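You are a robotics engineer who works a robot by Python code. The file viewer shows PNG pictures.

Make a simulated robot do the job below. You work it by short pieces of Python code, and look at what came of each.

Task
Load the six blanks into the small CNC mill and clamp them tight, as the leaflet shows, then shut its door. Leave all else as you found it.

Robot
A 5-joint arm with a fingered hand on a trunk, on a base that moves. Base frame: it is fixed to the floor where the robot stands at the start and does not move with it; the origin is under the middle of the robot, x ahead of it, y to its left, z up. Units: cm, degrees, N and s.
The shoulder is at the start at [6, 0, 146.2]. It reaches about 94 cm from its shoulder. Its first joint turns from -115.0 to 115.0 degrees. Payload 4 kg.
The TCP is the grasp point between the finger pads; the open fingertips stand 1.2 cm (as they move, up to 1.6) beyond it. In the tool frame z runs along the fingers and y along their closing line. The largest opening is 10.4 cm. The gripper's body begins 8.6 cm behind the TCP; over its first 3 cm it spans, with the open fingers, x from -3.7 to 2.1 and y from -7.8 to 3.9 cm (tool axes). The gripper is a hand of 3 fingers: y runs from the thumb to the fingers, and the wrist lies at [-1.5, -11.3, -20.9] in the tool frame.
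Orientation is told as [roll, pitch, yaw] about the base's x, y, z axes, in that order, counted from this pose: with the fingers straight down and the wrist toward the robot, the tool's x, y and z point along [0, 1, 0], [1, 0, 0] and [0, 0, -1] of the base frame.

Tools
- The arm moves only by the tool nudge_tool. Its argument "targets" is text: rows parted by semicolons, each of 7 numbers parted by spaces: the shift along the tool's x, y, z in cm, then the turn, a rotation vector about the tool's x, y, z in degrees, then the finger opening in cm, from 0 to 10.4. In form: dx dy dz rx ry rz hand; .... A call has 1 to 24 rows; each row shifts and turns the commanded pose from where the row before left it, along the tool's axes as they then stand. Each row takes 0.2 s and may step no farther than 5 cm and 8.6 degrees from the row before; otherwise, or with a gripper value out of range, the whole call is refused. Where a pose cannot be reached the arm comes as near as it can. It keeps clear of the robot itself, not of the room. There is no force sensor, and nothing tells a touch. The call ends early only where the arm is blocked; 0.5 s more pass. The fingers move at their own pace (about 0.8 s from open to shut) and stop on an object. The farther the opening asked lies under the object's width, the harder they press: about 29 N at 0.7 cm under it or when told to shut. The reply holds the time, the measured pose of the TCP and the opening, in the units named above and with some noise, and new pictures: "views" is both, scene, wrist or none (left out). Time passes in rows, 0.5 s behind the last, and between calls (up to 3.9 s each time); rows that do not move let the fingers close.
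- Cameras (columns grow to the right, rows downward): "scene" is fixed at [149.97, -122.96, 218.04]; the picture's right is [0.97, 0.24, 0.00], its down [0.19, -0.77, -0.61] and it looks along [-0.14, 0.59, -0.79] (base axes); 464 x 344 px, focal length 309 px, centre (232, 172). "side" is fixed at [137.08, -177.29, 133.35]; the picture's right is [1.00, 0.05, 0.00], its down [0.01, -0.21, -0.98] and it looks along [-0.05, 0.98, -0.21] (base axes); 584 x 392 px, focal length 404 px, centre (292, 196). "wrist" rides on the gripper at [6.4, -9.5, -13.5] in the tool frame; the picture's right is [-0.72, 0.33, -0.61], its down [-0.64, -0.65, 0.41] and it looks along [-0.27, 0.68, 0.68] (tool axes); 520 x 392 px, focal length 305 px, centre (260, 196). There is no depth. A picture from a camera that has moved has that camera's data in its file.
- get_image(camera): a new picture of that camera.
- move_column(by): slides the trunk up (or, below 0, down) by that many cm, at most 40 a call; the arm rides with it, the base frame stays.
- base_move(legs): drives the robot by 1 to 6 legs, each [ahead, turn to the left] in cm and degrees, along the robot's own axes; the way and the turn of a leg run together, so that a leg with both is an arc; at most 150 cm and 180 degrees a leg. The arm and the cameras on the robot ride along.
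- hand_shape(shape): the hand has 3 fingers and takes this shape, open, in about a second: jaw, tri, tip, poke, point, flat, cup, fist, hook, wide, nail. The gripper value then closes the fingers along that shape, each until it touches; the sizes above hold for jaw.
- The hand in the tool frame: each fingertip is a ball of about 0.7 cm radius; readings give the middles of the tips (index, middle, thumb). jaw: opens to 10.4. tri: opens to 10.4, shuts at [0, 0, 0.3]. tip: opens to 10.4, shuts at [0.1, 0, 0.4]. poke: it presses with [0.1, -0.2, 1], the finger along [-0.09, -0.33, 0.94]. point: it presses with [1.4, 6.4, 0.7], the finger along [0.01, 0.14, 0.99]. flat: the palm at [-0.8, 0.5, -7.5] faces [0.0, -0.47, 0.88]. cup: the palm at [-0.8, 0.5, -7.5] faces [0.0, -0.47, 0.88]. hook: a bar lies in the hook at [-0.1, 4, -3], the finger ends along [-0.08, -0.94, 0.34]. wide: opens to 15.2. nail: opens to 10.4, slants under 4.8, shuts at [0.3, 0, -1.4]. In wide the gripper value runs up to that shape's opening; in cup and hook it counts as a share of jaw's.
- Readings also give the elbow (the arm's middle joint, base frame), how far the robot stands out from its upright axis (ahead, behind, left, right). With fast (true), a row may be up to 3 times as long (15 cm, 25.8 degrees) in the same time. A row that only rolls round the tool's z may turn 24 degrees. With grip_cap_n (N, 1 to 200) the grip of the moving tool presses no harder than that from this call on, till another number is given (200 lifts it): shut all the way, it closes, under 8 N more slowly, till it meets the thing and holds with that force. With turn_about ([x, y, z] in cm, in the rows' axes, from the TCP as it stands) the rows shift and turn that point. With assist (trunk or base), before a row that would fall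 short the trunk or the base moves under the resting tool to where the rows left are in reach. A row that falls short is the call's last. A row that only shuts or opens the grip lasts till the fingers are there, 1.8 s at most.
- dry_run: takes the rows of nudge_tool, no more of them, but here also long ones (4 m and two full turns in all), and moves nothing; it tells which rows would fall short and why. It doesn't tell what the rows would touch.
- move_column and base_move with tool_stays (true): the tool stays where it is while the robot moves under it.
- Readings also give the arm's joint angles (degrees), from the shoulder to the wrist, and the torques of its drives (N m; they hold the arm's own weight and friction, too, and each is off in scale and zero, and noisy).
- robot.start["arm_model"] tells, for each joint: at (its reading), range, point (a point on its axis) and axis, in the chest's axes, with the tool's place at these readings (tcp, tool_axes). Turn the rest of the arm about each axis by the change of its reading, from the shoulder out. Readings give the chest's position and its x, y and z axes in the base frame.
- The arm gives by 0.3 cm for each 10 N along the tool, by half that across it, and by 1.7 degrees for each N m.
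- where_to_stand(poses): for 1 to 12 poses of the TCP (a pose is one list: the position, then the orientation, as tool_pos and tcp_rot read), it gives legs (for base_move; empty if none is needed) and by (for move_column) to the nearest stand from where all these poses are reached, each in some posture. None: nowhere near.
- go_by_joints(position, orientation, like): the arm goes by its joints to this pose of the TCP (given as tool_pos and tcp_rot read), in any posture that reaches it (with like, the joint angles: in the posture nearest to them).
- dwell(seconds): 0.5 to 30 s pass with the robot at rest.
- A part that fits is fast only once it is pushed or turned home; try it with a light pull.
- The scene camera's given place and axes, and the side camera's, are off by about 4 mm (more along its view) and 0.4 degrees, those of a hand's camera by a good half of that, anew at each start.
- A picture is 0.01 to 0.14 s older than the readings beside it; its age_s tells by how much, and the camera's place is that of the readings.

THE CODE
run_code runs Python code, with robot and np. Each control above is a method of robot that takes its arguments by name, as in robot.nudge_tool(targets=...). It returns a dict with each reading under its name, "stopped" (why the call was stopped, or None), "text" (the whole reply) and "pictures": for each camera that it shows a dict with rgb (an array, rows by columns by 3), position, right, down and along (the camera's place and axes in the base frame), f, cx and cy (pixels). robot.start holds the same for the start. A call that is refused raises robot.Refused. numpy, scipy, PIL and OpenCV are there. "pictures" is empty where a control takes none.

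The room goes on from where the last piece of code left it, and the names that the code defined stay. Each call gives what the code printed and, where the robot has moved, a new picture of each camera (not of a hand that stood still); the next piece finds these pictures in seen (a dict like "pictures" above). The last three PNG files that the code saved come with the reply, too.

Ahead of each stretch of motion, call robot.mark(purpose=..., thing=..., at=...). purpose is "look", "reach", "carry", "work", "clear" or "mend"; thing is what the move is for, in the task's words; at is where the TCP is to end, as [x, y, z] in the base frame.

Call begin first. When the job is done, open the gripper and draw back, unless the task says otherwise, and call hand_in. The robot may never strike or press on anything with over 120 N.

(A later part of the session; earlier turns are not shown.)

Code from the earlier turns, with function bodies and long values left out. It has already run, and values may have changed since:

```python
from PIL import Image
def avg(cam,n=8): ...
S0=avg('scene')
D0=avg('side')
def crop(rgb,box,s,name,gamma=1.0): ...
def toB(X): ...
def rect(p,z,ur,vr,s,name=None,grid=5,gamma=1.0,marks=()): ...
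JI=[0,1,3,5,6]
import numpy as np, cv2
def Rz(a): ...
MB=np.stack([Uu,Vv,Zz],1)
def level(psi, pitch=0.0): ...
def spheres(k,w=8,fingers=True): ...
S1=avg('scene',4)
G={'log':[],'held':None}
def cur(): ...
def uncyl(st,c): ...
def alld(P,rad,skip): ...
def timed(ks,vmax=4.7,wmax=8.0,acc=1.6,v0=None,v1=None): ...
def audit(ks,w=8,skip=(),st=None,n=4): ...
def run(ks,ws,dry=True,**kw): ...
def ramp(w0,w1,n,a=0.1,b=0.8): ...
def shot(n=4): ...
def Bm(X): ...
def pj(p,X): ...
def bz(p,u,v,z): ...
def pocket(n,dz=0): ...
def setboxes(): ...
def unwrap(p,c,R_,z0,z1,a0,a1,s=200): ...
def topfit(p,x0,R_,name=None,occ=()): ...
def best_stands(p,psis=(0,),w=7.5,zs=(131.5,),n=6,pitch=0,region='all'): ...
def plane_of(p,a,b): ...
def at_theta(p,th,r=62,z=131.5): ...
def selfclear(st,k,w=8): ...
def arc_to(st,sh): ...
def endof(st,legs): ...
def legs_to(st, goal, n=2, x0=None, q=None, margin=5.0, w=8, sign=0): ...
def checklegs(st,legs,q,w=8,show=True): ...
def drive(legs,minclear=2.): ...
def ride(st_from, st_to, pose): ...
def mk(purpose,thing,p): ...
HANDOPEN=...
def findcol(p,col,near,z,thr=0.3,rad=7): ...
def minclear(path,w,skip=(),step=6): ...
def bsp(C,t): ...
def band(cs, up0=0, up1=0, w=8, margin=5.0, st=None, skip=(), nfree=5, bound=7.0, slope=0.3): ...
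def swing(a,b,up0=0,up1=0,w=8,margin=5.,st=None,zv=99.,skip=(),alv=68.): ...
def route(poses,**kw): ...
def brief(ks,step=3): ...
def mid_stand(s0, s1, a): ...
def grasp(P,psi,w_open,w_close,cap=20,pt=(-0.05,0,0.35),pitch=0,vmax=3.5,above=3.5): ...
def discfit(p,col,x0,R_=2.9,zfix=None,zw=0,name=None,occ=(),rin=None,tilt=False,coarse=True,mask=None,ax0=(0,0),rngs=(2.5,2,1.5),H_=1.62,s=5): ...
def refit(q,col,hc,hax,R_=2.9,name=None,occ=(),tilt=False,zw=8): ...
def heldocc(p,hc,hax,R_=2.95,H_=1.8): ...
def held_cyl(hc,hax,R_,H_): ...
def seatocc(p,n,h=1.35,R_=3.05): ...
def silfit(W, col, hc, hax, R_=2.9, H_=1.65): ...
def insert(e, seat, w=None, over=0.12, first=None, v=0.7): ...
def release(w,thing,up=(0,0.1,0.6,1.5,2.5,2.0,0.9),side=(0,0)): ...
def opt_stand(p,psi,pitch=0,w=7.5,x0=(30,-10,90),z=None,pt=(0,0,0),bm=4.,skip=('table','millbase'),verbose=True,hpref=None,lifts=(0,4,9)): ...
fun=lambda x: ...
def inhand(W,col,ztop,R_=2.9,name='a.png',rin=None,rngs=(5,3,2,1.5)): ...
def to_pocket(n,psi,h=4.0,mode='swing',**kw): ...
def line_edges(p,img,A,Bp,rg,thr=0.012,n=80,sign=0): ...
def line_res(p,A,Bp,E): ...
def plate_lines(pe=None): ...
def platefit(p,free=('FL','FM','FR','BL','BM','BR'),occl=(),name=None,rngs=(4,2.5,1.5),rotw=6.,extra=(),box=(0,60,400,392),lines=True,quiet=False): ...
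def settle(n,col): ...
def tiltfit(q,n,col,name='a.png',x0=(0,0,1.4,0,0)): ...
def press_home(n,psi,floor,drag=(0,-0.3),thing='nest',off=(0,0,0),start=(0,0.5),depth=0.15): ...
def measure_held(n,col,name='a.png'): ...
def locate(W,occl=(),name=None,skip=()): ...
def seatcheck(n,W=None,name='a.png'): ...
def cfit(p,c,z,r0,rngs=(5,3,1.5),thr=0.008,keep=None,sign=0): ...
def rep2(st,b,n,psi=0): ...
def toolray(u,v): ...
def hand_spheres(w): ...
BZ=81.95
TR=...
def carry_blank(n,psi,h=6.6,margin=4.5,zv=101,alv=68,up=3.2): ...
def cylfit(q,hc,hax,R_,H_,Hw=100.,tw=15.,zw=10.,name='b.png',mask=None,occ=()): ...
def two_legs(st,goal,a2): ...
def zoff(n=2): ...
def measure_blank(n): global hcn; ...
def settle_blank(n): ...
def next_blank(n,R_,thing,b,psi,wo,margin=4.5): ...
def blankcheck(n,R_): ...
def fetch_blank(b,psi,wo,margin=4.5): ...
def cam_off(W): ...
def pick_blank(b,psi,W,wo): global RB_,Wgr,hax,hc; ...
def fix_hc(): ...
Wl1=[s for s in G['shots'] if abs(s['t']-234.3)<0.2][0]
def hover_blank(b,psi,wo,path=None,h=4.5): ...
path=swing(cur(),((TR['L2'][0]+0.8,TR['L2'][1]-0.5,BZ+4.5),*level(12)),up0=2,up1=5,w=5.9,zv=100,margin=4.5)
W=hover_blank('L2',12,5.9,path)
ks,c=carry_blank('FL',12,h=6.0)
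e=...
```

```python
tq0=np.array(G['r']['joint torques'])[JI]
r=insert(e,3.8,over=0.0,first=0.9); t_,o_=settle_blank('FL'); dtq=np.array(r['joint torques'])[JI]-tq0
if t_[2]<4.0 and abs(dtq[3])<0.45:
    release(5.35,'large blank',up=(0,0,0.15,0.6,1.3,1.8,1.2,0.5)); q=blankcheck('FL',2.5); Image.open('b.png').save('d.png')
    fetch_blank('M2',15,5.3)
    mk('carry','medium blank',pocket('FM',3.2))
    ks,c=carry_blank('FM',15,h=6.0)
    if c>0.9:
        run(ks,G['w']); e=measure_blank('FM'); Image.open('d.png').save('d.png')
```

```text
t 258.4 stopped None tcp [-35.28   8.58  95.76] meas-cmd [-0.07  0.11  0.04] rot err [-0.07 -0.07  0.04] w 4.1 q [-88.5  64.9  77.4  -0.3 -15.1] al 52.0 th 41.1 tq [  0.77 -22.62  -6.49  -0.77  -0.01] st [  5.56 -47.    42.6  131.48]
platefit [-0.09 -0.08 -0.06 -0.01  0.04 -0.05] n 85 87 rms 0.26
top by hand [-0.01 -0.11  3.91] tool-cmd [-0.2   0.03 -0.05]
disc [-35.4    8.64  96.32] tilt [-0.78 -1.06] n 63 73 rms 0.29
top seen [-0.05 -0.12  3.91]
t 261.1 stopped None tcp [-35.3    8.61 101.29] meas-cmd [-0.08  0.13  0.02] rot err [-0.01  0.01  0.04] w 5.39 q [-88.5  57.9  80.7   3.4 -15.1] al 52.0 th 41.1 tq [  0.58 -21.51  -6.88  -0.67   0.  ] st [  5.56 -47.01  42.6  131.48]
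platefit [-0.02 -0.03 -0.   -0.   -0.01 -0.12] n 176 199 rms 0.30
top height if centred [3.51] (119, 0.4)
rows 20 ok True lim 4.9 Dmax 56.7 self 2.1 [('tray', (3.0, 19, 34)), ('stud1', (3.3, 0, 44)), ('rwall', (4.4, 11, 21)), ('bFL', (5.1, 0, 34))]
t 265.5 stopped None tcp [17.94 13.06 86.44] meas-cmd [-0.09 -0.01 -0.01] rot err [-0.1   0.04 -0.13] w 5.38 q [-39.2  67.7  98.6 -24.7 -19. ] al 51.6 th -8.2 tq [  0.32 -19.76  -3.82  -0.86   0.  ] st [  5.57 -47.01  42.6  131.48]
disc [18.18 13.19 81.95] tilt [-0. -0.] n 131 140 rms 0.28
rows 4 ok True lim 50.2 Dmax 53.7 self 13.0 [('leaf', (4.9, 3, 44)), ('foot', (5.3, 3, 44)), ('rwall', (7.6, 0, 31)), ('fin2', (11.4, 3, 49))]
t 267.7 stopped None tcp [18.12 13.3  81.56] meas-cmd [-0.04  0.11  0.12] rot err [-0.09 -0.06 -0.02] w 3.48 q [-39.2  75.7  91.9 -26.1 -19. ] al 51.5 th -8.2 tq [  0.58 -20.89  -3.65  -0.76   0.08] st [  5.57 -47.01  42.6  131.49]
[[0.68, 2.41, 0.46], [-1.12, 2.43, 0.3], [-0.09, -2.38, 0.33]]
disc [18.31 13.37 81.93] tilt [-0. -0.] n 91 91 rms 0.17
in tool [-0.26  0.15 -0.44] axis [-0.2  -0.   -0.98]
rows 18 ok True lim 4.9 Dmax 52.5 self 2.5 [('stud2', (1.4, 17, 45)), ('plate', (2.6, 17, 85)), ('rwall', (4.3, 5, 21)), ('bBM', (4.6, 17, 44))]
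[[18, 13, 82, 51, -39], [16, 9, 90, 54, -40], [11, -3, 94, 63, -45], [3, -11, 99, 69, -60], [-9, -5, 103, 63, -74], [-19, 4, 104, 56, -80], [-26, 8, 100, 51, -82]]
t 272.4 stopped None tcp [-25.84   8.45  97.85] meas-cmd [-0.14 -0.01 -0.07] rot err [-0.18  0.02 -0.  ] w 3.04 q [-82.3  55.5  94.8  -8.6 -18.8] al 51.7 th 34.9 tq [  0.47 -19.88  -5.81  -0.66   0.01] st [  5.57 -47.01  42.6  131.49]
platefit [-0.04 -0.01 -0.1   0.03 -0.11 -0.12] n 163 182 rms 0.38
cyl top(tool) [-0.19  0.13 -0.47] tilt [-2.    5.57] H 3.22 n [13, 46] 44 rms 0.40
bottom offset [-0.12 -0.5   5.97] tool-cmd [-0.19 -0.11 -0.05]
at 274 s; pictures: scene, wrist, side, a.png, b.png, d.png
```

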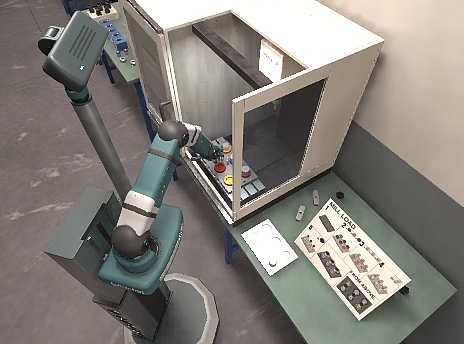

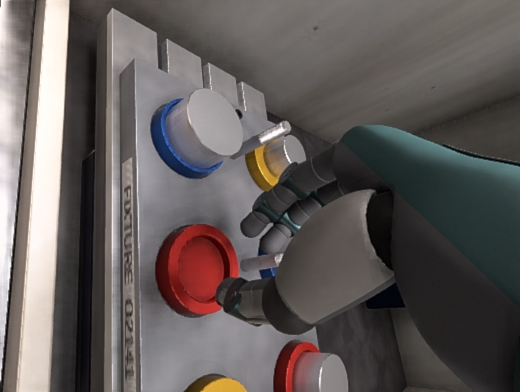

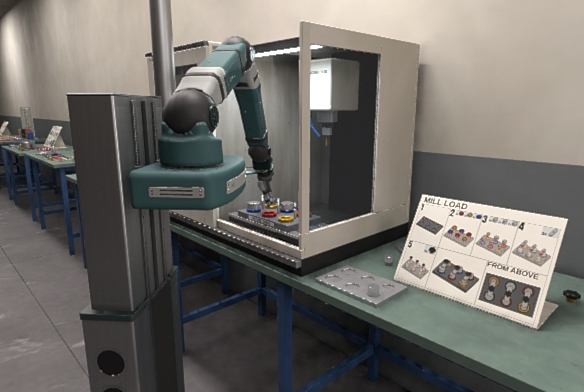

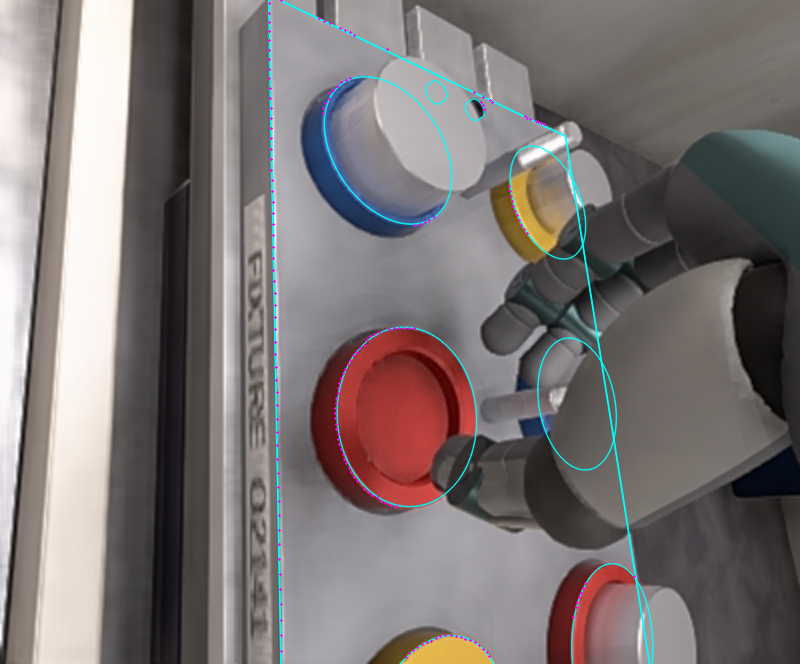

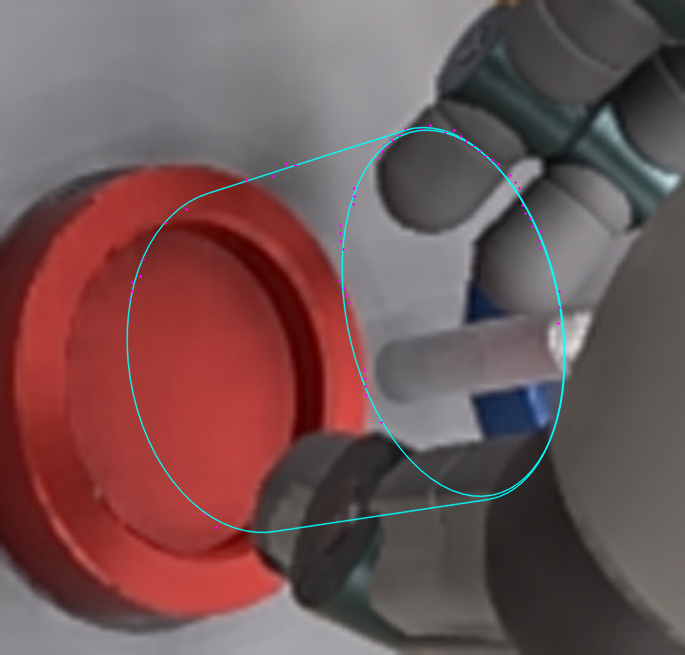

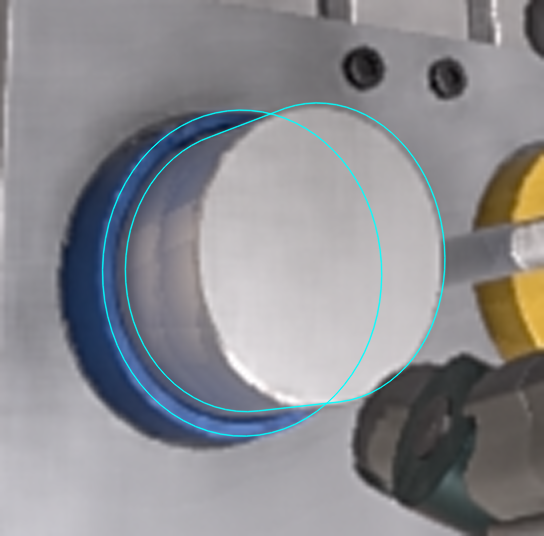

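```python
G['held']=None
S3=avg('scene',6); D3=avg('side',6)
crop(S3['rgb'],(0,100,464,344),3,'a.png',0.7)
crop(D3['rgb'],(0,170,584,392),2,'b.png',0.55)
Wg2=[s for s in G['shots'] if abs(s['t']-267.7)<0.2][0]; crop(Wg2['rgb'],(170,170,320,350),5,'c.png',0.9)
print([ (l['time'],l['width'],l['fingertips']) for l in G['log'][-3:]])
```

```text
[(265.5, 5.38, [[0.62, 3.38, 0.49], [-1.26, 3.35, 0.48], [-0.04, -3.53, 0.34]]), (267.7, 3.48, [[0.68, 2.41, 0.46], [-1.12, 2.43, 0.3], [-0.09, -2.38, 0.33]]), (272.4, 3.04, [[0.63, 2.12, 0.39], [-1.11, 2.09, 0.31], [0.01, -2.17, 0.29]])]
at 274 s; pictures: a.png, b.png, c.png
```

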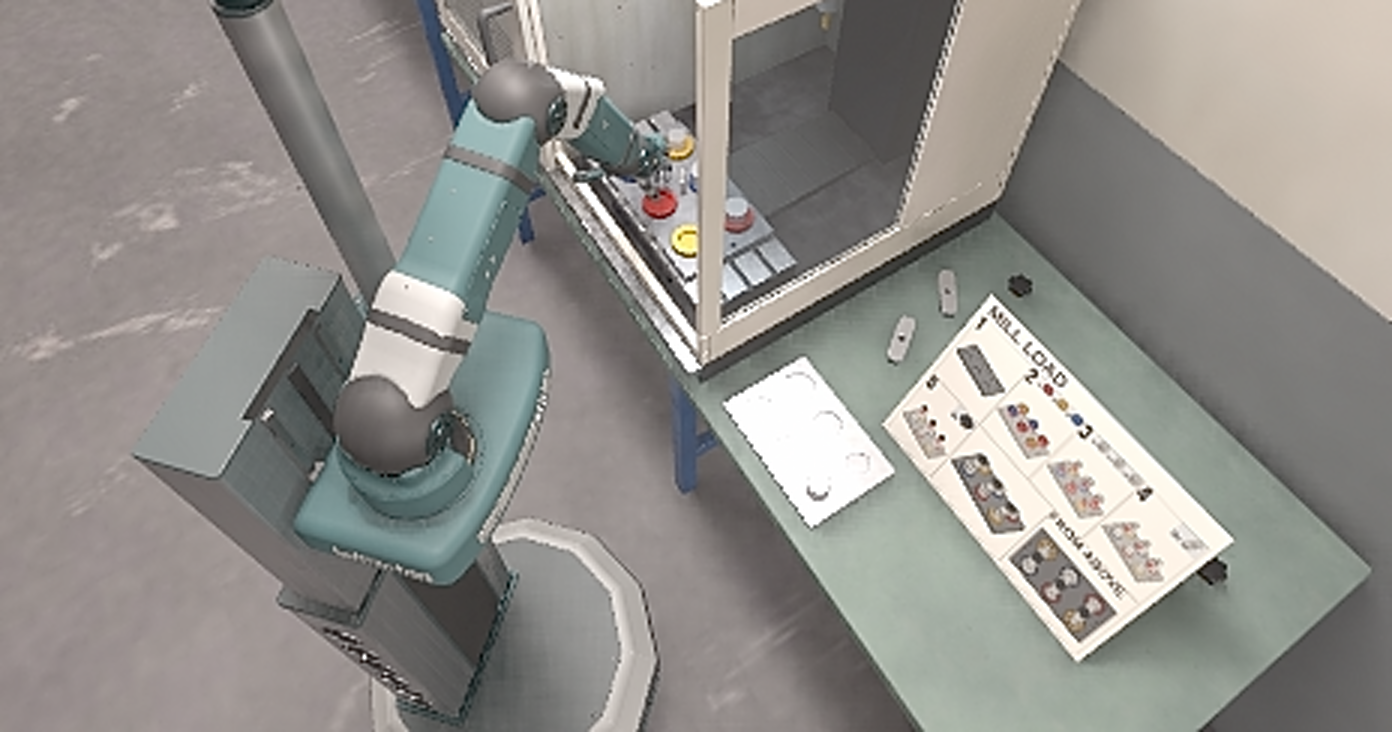

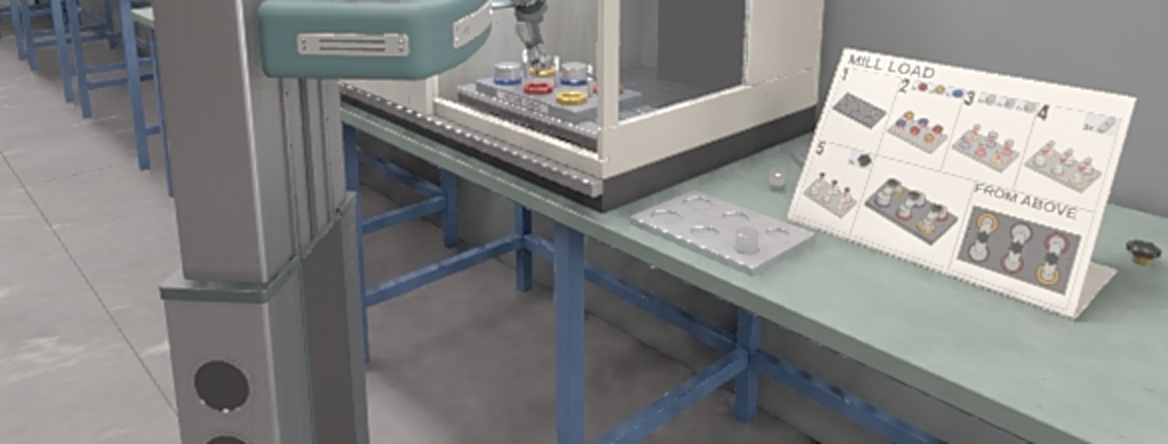

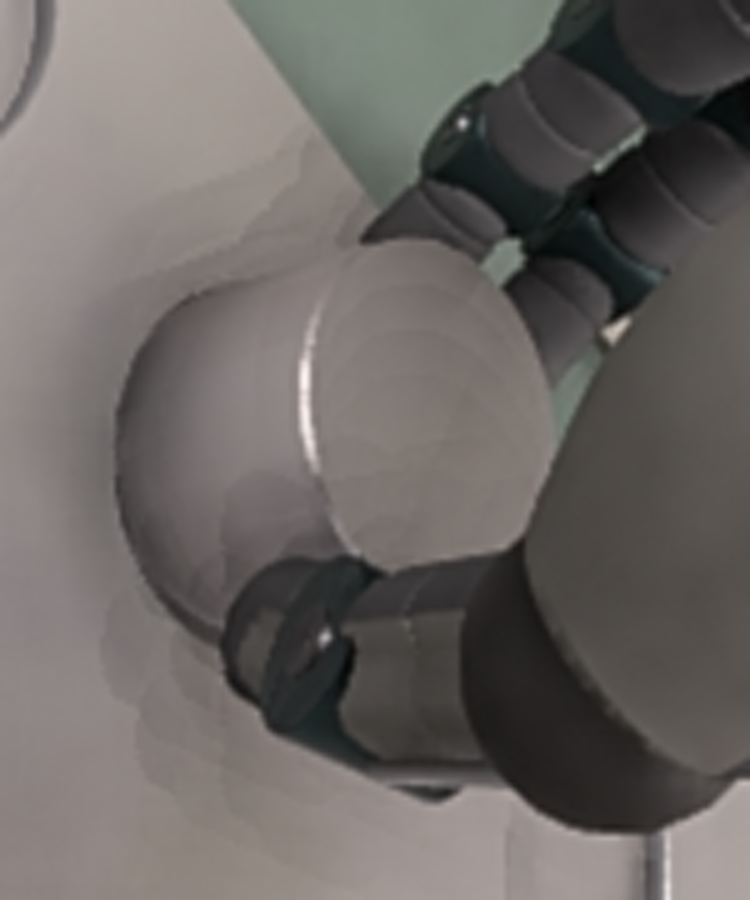

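```python
import inspect
S4=avg('scene',12); D4=avg('side',12)
def show(p,name,s=2,gamma=0.8,box=None):
    a=np.clip(np.asarray(p['rgb'] if isinstance(p,dict) else p,np.float32),0,255)
    if box: a=a[box[1]:box[3],box[0]:box[2]]
    a=255*(a/255)**gamma
    Image.fromarray(np.clip(cv2.resize(a,None,fx=s,fy=s,interpolation=cv2.INTER_CUBIC),0,255).astype(np.uint8)).save(name)
show(S4,'a.png',3); show(D4,'b.png',2.5); W=shot(4); show(W,'c.png',2)
print(G['r']['time'])
```

```text
272.4
at 274 s; pictures: a.png, b.png, c.png
```

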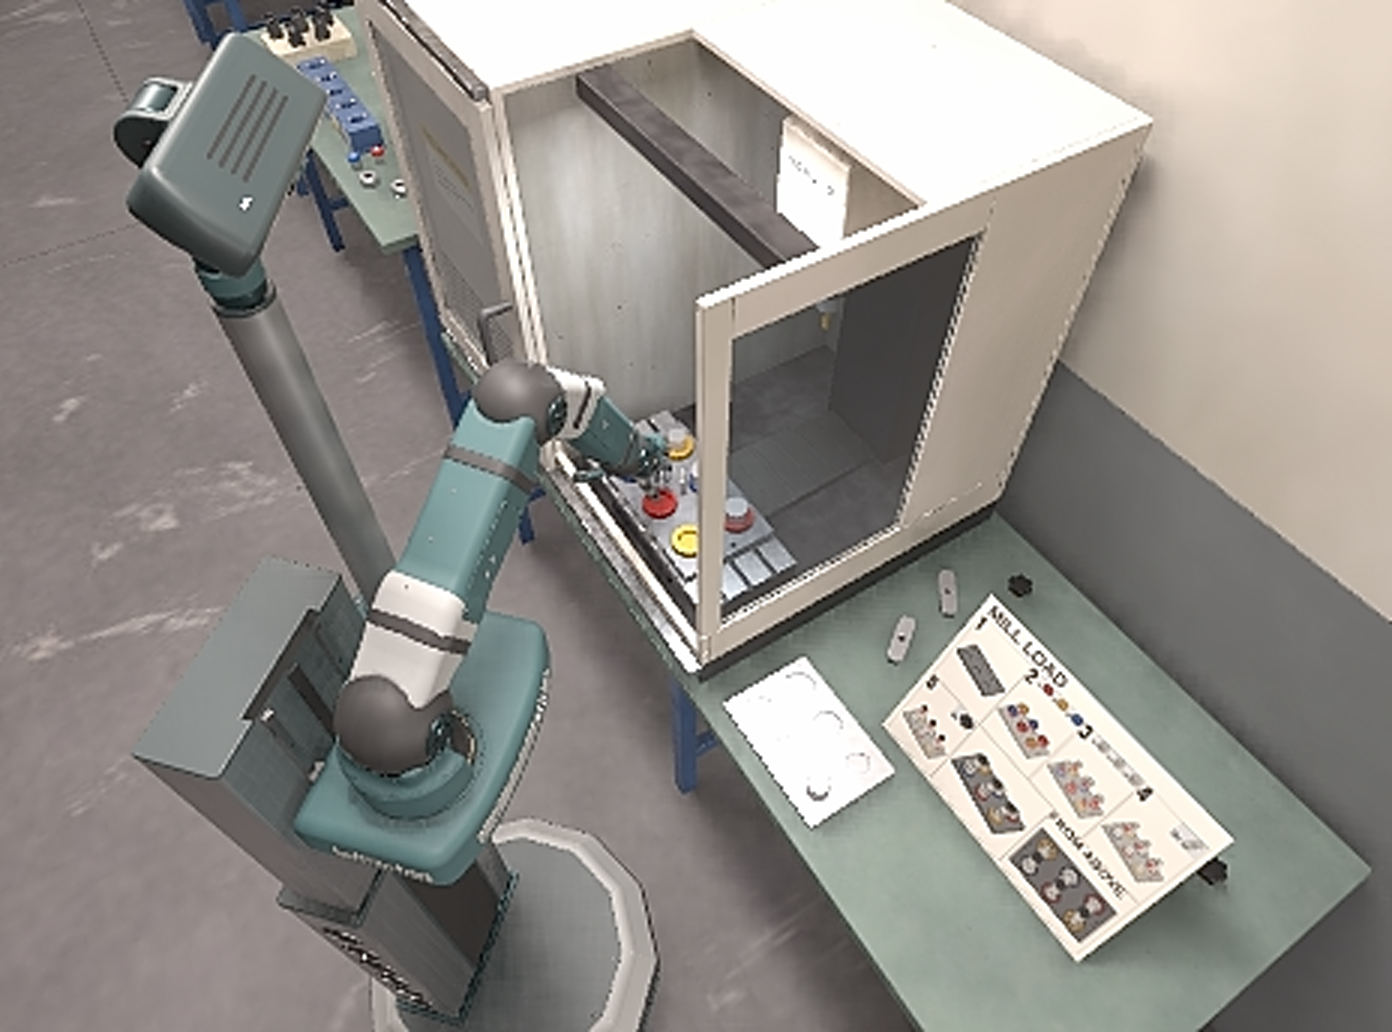

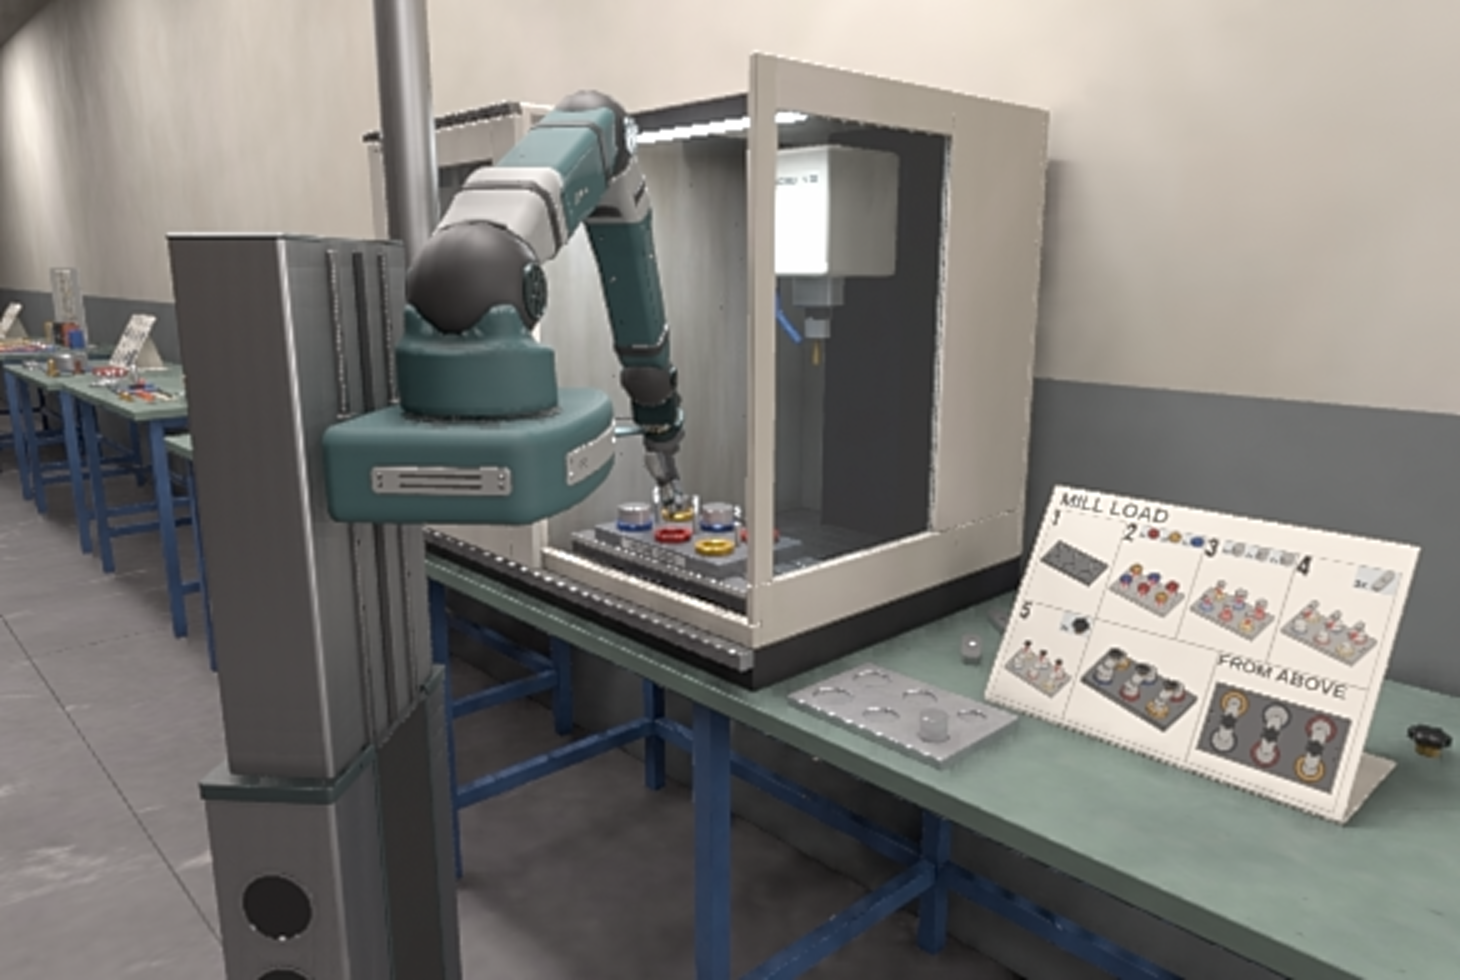

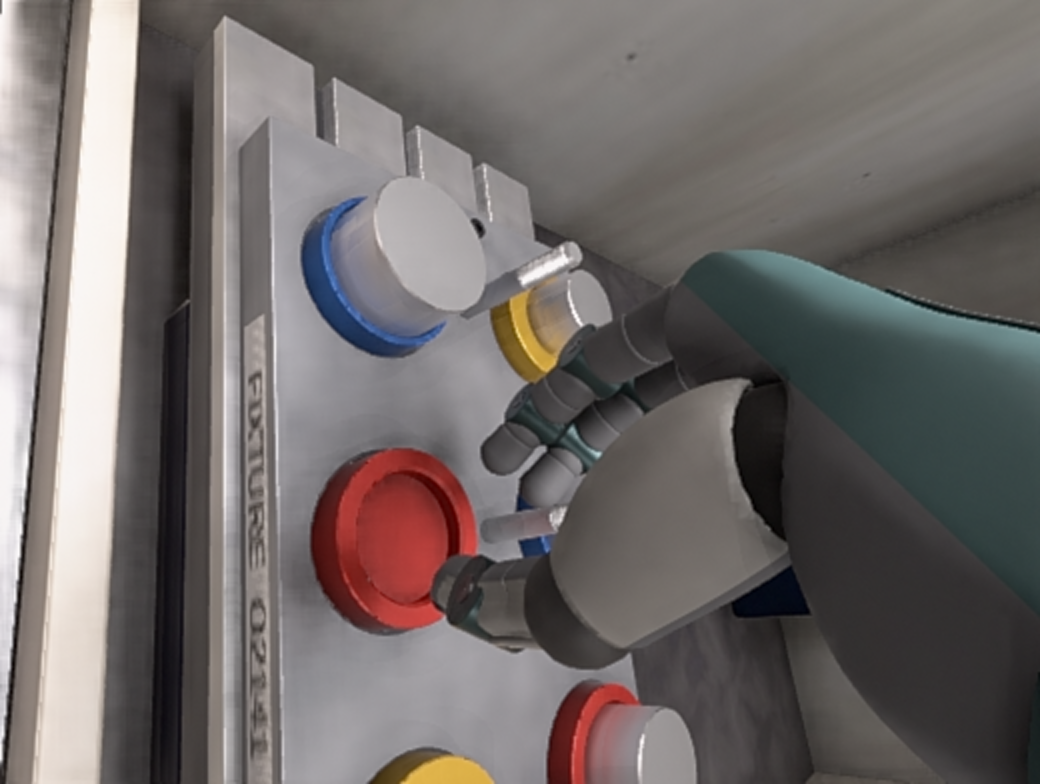

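```python
def dif(A,Bq,name,s=3,k=6):
    a=np.asarray(A['rgb'],np.float32); b=np.asarray(Bq['rgb'],np.float32)
    g=np.median(a.sum(2)/(b.sum(2)+1)); d=np.abs(a-b*g).mean(2)
    im=np.clip(d*k,0,255).astype(np.uint8)
    Image.fromarray(cv2.resize(im,None,fx=s,fy=s,interpolation=cv2.INTER_CUBIC)).save(name)
dif(S4,S0,'a.png',3,10); dif(D4,D0,'b.png',2.5,10); dif(S4,S1,'c.png',3,10)
```

```text
at 274 s; pictures: a.png, b.png, c.png
```

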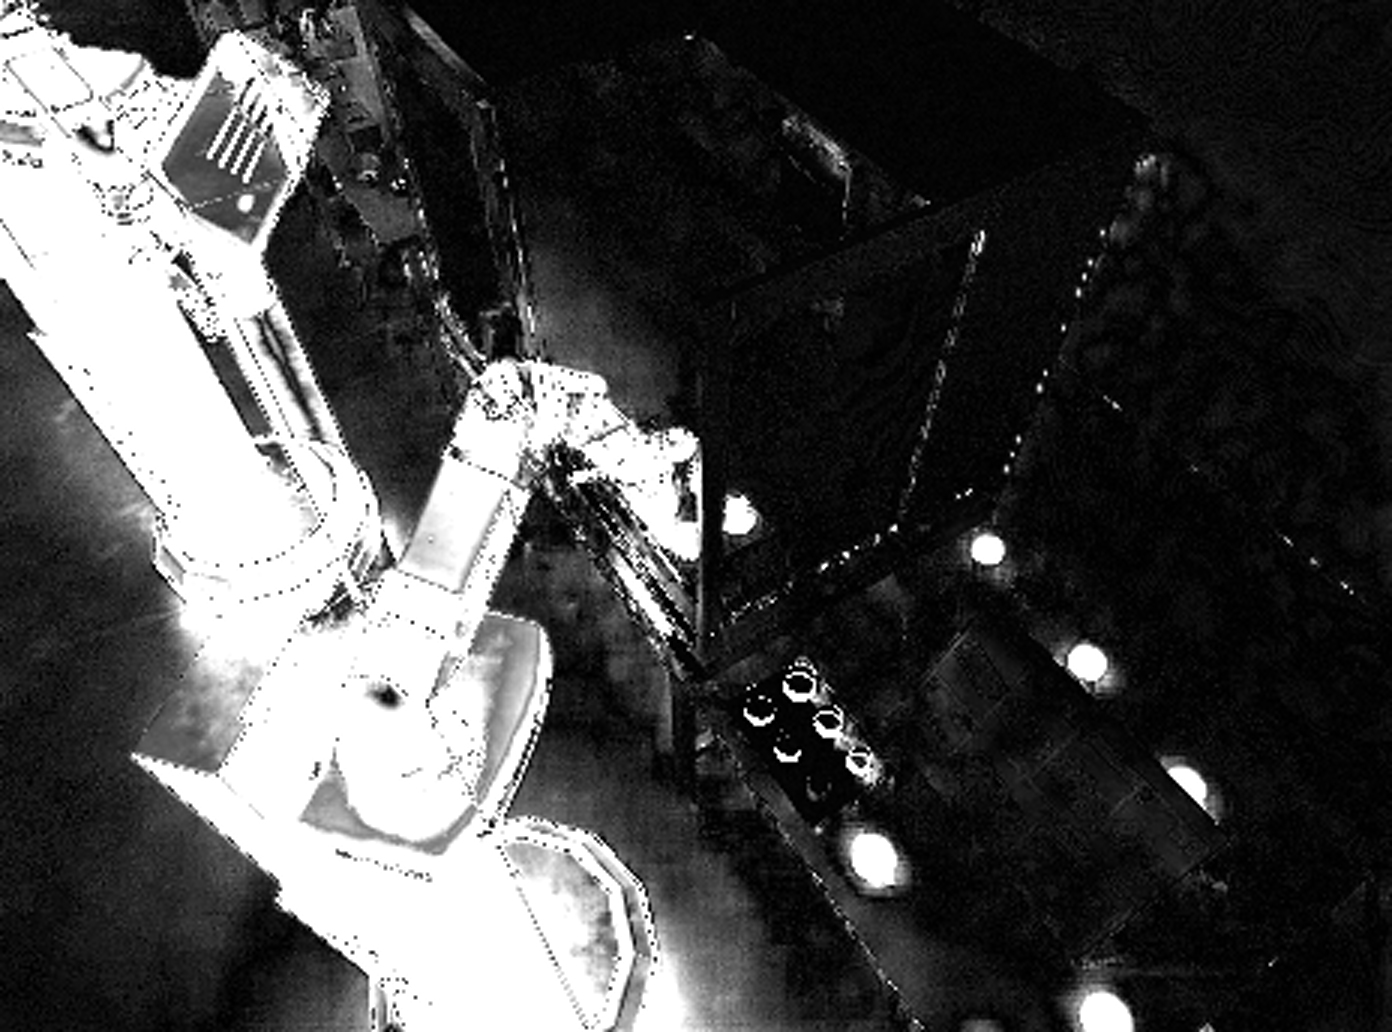

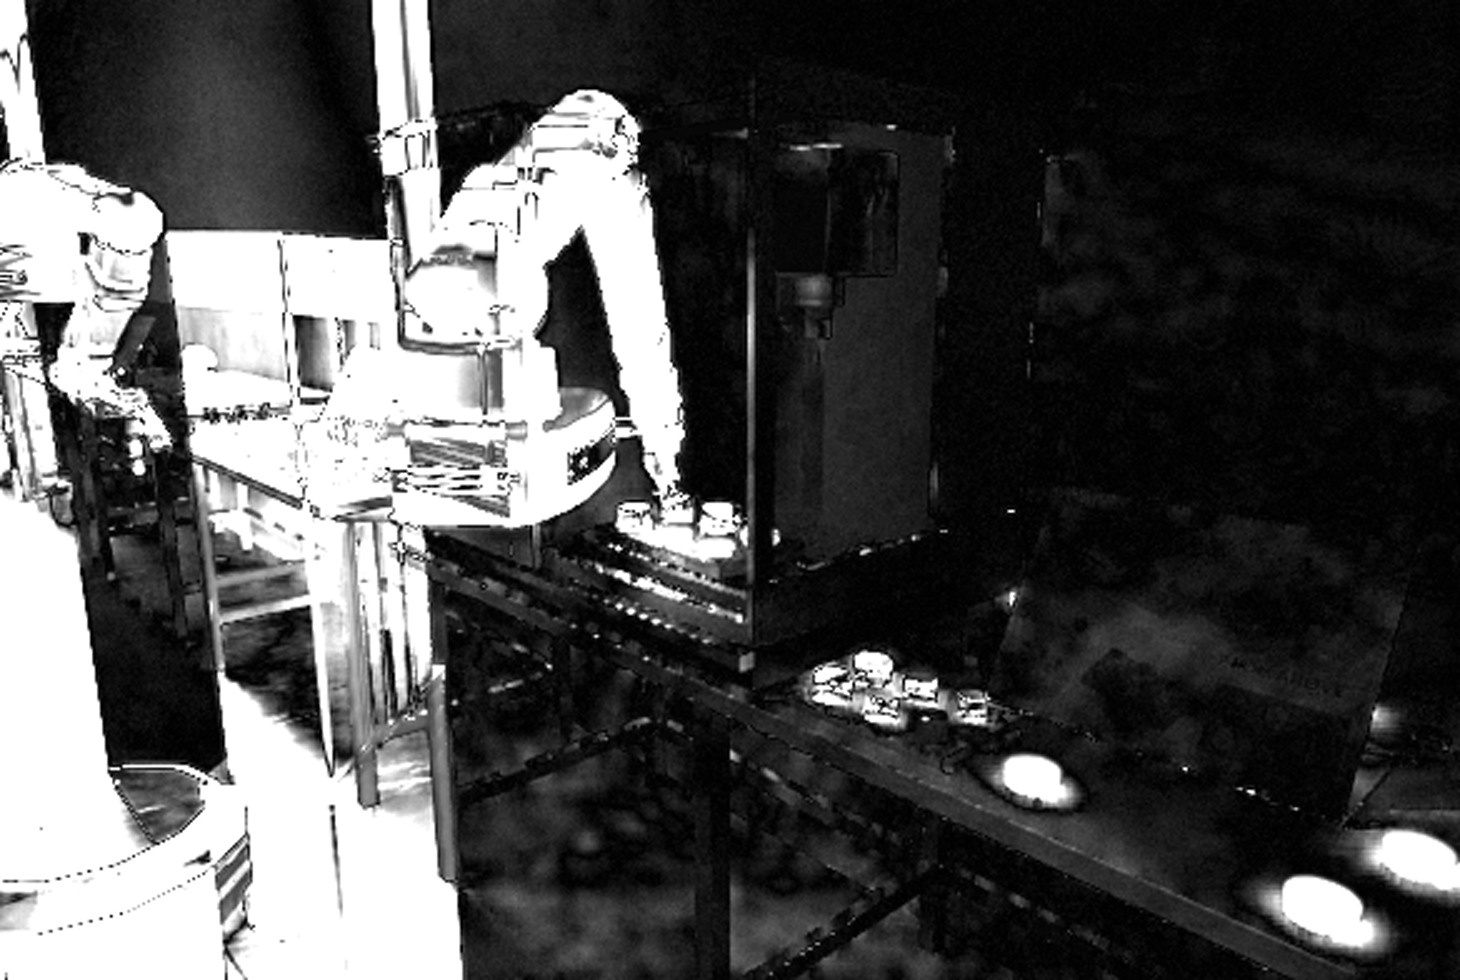

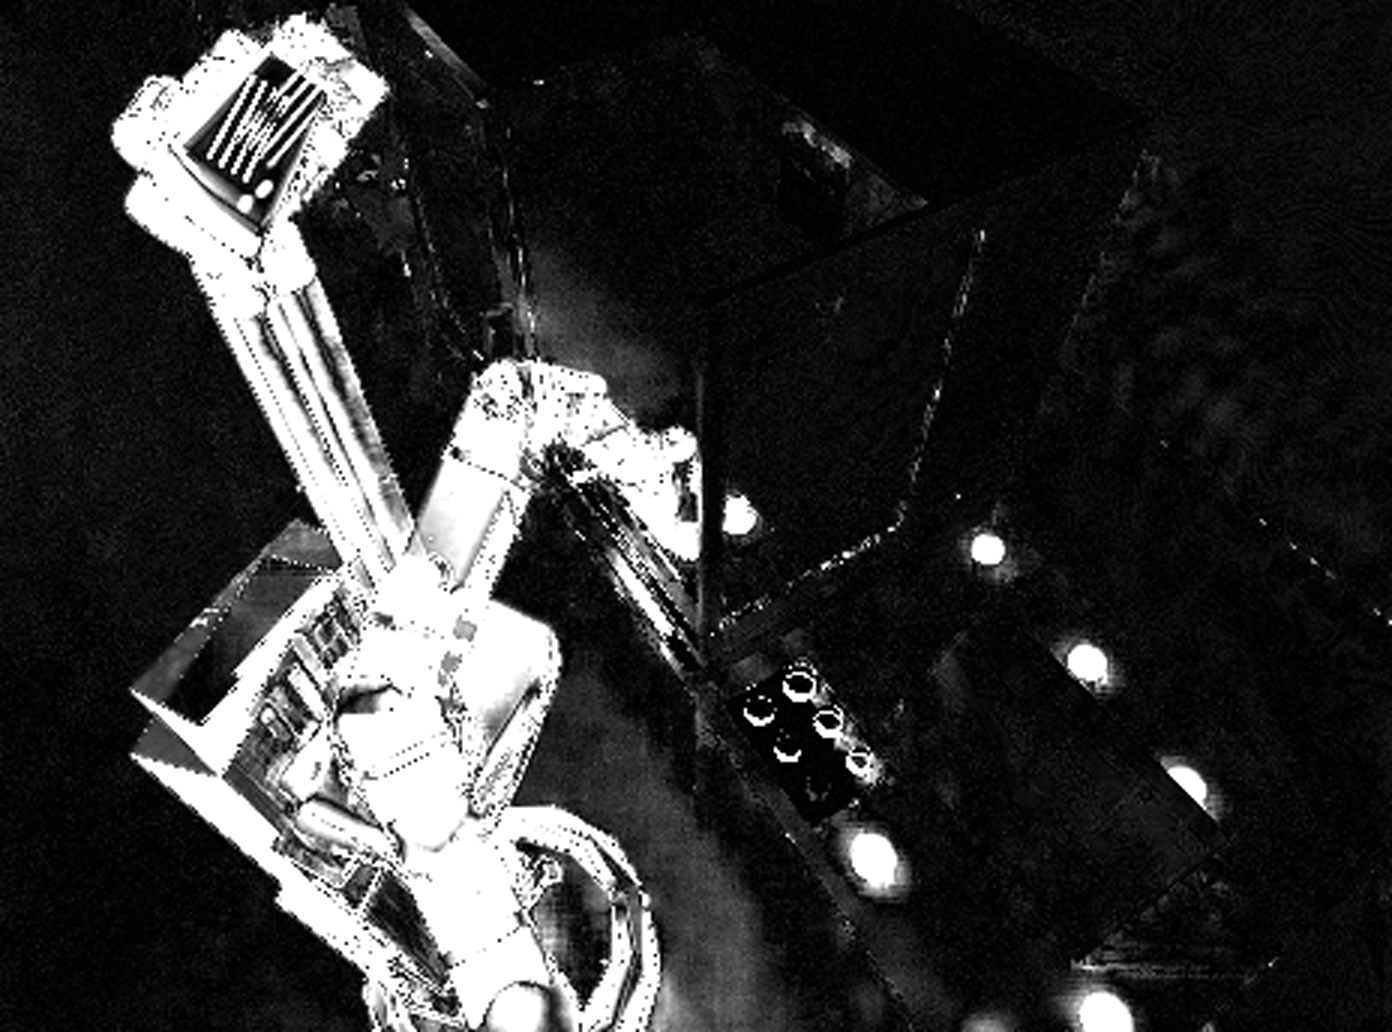

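```python
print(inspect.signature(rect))
ur=(-200,160); vr=(-160,70)
def floorview(p,z=1.6,s=3.5):
    U,V=np.meshgrid(np.arange(ur[0],ur[1],1/s),np.arange(vr[1],vr[0],-1/s))
    X=np.stack([U,V,U*0+z],-1).reshape(-1,3); q=pj(p,X).reshape(U.shape+(2,)).astype(np.float32)
    ok=((Bm(X)-p['position'])@p['along']).reshape(U.shape)>1
    im=cv2.remap(np.clip(np.asarray(p['rgb'],np.float32),0,255),q[...,0]-.5,q[...,1]-.5,cv2.INTER_LINEAR)*ok[...,None]
    im=(255*(np.clip(im,0,255)/255)**0.7).astype(np.uint8).copy()
    f=lambda u,v:(int((u-ur[0])*s),int((vr[1]-v)*s))
    cv2.rectangle(im,f(-104,66),f(79,-3),(0,255,255),1)
    cv2.circle(im,f(*G['st'][:2]),int(31*s),(255,255,0),1)
    for u in range(ur[0],ur[1],40): cv2.putText(im,str(u),f(u,vr[0]+2),0,0.4,(255,0,0))
    for v in range(vr[0],vr[1],40): cv2.putText(im,str(v),f(ur[0],v),0,0.4,(255,0,0))
    return im
Image.fromarray(floorview(S4)).save('a.png'); Image.fromarray(floorview(D4)).save('b.png')
for l in G['log'][-12:]: print(l['time'],np.round(toB(l['tool_pos']),1),l['width'],np.array(l['joint torques'])[JI], l['fingertips'])
print(toB(S4['position']),toB(D4['position']))
```

```text
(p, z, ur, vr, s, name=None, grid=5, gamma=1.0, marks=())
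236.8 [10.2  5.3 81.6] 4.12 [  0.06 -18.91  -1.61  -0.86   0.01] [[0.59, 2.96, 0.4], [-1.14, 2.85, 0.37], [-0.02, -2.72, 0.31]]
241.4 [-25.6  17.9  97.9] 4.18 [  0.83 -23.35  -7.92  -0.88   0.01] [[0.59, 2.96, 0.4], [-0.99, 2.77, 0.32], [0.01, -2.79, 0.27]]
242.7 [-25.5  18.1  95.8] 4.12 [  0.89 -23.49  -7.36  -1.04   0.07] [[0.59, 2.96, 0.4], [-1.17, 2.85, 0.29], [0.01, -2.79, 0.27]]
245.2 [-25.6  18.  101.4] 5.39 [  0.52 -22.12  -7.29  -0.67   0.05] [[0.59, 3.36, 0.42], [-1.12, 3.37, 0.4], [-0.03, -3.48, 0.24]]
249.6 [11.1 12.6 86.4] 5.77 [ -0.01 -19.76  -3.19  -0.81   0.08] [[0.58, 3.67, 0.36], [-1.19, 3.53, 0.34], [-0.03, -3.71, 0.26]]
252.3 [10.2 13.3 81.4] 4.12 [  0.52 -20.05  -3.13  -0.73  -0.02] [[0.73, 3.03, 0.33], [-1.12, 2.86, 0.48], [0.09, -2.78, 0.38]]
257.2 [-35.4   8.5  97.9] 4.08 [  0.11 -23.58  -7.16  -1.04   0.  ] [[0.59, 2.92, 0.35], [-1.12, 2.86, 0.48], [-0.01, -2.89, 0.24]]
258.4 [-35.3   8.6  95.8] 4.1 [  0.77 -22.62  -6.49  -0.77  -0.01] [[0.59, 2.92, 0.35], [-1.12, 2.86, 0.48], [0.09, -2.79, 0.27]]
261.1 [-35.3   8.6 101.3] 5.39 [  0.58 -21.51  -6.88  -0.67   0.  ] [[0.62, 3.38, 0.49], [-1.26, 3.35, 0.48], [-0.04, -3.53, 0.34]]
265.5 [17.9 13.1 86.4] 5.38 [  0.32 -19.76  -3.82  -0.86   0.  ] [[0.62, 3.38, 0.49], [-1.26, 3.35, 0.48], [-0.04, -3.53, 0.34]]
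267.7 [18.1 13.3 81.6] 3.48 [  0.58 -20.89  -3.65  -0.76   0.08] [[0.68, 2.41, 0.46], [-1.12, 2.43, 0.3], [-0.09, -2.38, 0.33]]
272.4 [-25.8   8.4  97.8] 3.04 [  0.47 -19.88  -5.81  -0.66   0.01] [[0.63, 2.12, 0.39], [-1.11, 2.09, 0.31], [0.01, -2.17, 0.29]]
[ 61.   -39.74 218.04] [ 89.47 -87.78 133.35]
at 274 s; pictures: a.png, b.png
```

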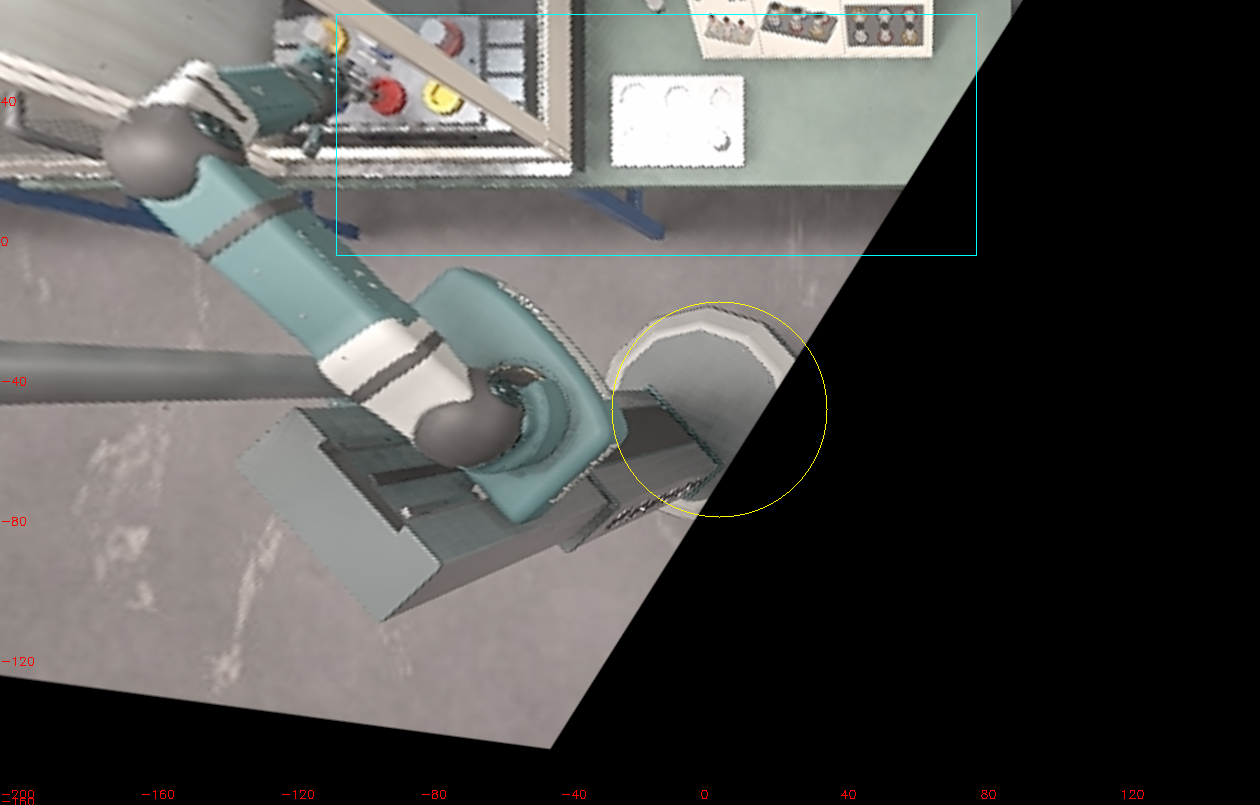

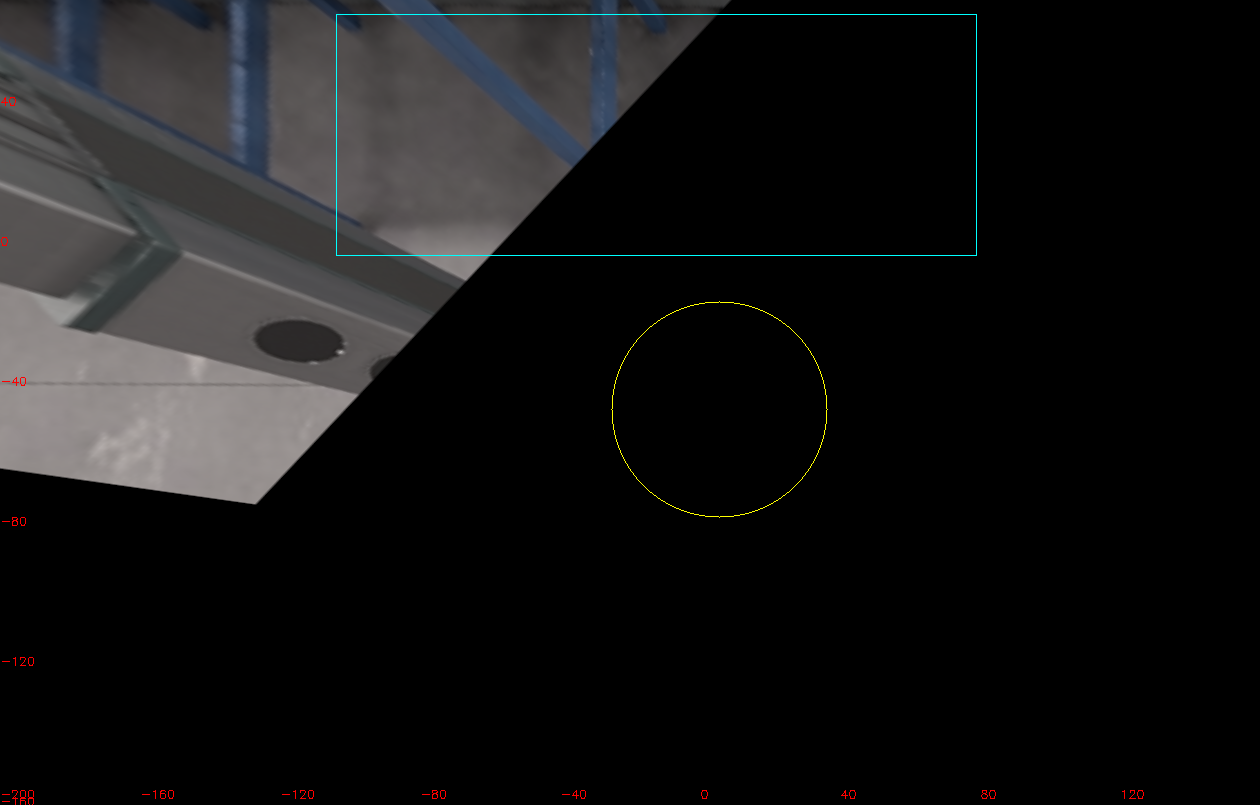

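```python
CP=np.array([6.4,-9.5,-13.5]); 
Wc=G['shots'][-1]
CR=np.stack([(np.array(Wc[k])@MB)@Wc['tR'] for k in('right','down','along')],1); print(CR.T, (toB(Wc['position'])-Wc['tp'])@Wc['tR'])
def rayhit(C,P,b):
    d=P-C; lo=np.array(b[0::2]); hi=np.array(b[1::2])
    with np.errstate(divide='ignore',invalid='ignore'):
        t0=(lo-C)/d; t1=(hi-C)/d
    tn=np.minimum(t0,t1).max(1); tf=np.maximum(t0,t1).min(1)
    return (tn<tf)&(tf>0)&(tn<1)
HM=np.zeros((392,520),np.uint8); cv2.fillPoly(HM,[HANDOPEN.astype(np.int32)],1)
def occl_room(C,P,st):
    o=rayhit(C,P,(-104,79,-3,66,73,78))|rayhit(C,P,(-100,0,-3,65,78,158))
    M=Rz(st[2]); c=np.array([st[0],st[1],0]); Cl=(C-c)@M; Pl=(P-c)@M
    for b in [(-24,24,-17,17,0,20),(-17,17,-26,26,0,20),(-16,-1,-15,15,0,st[3]+6),(-16,17,-18,18,st[3]-17.5,st[3]-10)]: o|=rayhit(Cl,Pl,b)
    return o
def vis_w(k,P,st):
    C=k['p']+k['R']@CP; Q=(P-C)@(k['R']@CR); z=np.maximum(Q[:,2],1e-3); x=260+305*Q[:,0]/z; y=196+305*Q[:,1]/z
    ok=(Q[:,2]>1)&(x>4)&(x<516)&(y>4)&(y<388); ok[ok]&=HM[y[ok].astype(int),x[ok].astype(int)]==0
    return ok&~occl_room(C,P,st)
def vis_f(p,P,st):
    q=pj(p,P); h,w=p['rgb'].shape[:2]
    return (q[:,0]>2)&(q[:,0]<w-2)&(q[:,1]>2)&(q[:,1]<h-2)&((Bm(P)-p['position'])@p['along']>1)&~occl_room(toB(p['position']),P,st)
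U,V=np.meshgrid(np.arange(-160,160,5.),np.arange(-150,68,5.)); FP=np.stack([U.ravel(),V.ravel(),U.ravel()*0+2],1)
st=G['st']; dd=np.linalg.norm(FP[:,:2]-[0,-8],axis=1); pri=np.exp(-dd/60)/(dd+20)
pri[np.linalg.norm(FP[:,:2]-st[:2],axis=1)<29]=0
pri[(FP[:,1]<-47)&(abs(FP[:,0]-8)<30)]*=0.2
pri[vis_f(S4,FP,st)|vis_f(D4,FP,st)]=0; pri/=pri.sum()
rng=np.random.default_rng(0); C=[]
for i in range(30000):
    c=np.array([rng.uniform(-30,135),rng.uniform(22,60),rng.uniform(60,108),rng.uniform(10,110),rng.uniform(-90,90)])
    k=uncyl(st,c)
    if not k['ok'] or k['lim']<5 or k['q'][0]<-92 or k['D']>68: continue
    Sp=spheres(k,5)
    if alld(Sp[:,:3],Sp[:,3],()).min()<5 or selfclear(st,k,5)<3: continue
    v=vis_w(k,FP,st); C.append((pri[v].sum(),c,v,k))
C.sort(key=lambda t:-t[0]); print(len(C))
for t in C[:10]: print(round(t[0],2),t[1].round(0),t[3]['p'].round(0),t[3]['q'].round(0))
print('left part'); 
for t in [t for t in C if t[1][0]>95][:6]: print(round(t[0],2),t[1].round(0),t[3]['p'].round(0),t[3]['q'].round(0))
print('mass under bench',pri[FP[:,1]>-3].sum(),'left',pri[(FP[:,1]<=-3)&(FP[:,0]<0)].sum())
```

```text
[[-0.72  0.33 -0.61]
 [-0.64 -0.65  0.4 ]
 [-0.27  0.68  0.68]] [  6.49  -9.53 -13.68]
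14431
0.47 [135.  29.  81.  85.  82.] [-10. -22.  81.] [-85.  71. 127. -22.  82.]
0.46 [  4.  54. 106. 110.  82.] [ 64. -39. 106.] [43. 56. 70. 73. 82.]
0.45 [  7.  54. 106. 101.  59.] [ 64. -36. 106.] [39. 54. 76. 62. 59.]
0.45 [133.  28.  73.  80.  84.] [ -9. -22.  73.] [-83.  87. 117. -34.  84.]
0.45 [ 11.  58. 107. 109.  87.] [ 67. -32. 107.] [35. 62. 58. 79. 87.]
0.45 [  6.  57. 103. 102.  64.] [ 67. -37. 103.] [41. 62. 65. 65. 64.]
0.45 [  6.  50. 106. 105.  79.] [ 60. -38. 106.] [41. 48. 86. 61. 79.]
0.45 [  2.  57. 102. 103.  78.] [ 66. -41. 102.] [45. 61. 69. 63. 78.]
0.44 [-19.  40. 108. 109. -87.] [ 48. -56. 108.] [ 57.  40. 103.  57. -87.]
0.44 [  8.  53. 105. 108.  62.] [ 63. -35. 105.] [39. 58. 70. 70. 62.]
left part
0.47 [135.  29.  81.  85.  82.] [-10. -22.  81.] [-85.  71. 127. -22.  82.]
0.45 [133.  28.  73.  80.  84.] [ -9. -22.  73.] [-83.  87. 117. -34.  84.]
0.43 [122.  30. 107.  94. -55.] [ -6. -18. 107.] [-83.  24. 133.  28. -55.]
0.42 [133.  31.  72.  87.  55.] [-12. -20.  72.] [-84.  84. 107. -14.  55.]
0.42 [117.  23.  60.  62.  71.] [ -0. -23.  60.] [-64. 118.  96. -63.  71.]
0.42 [113.  23.  62.  61.  70.] [  1. -21.  62.] [-61. 116. 100. -64.  70.]
mass under bench 0.4319162220055842 left 0.27639088338302925
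at 274 s; pictures: none, as the robot has not moved
```

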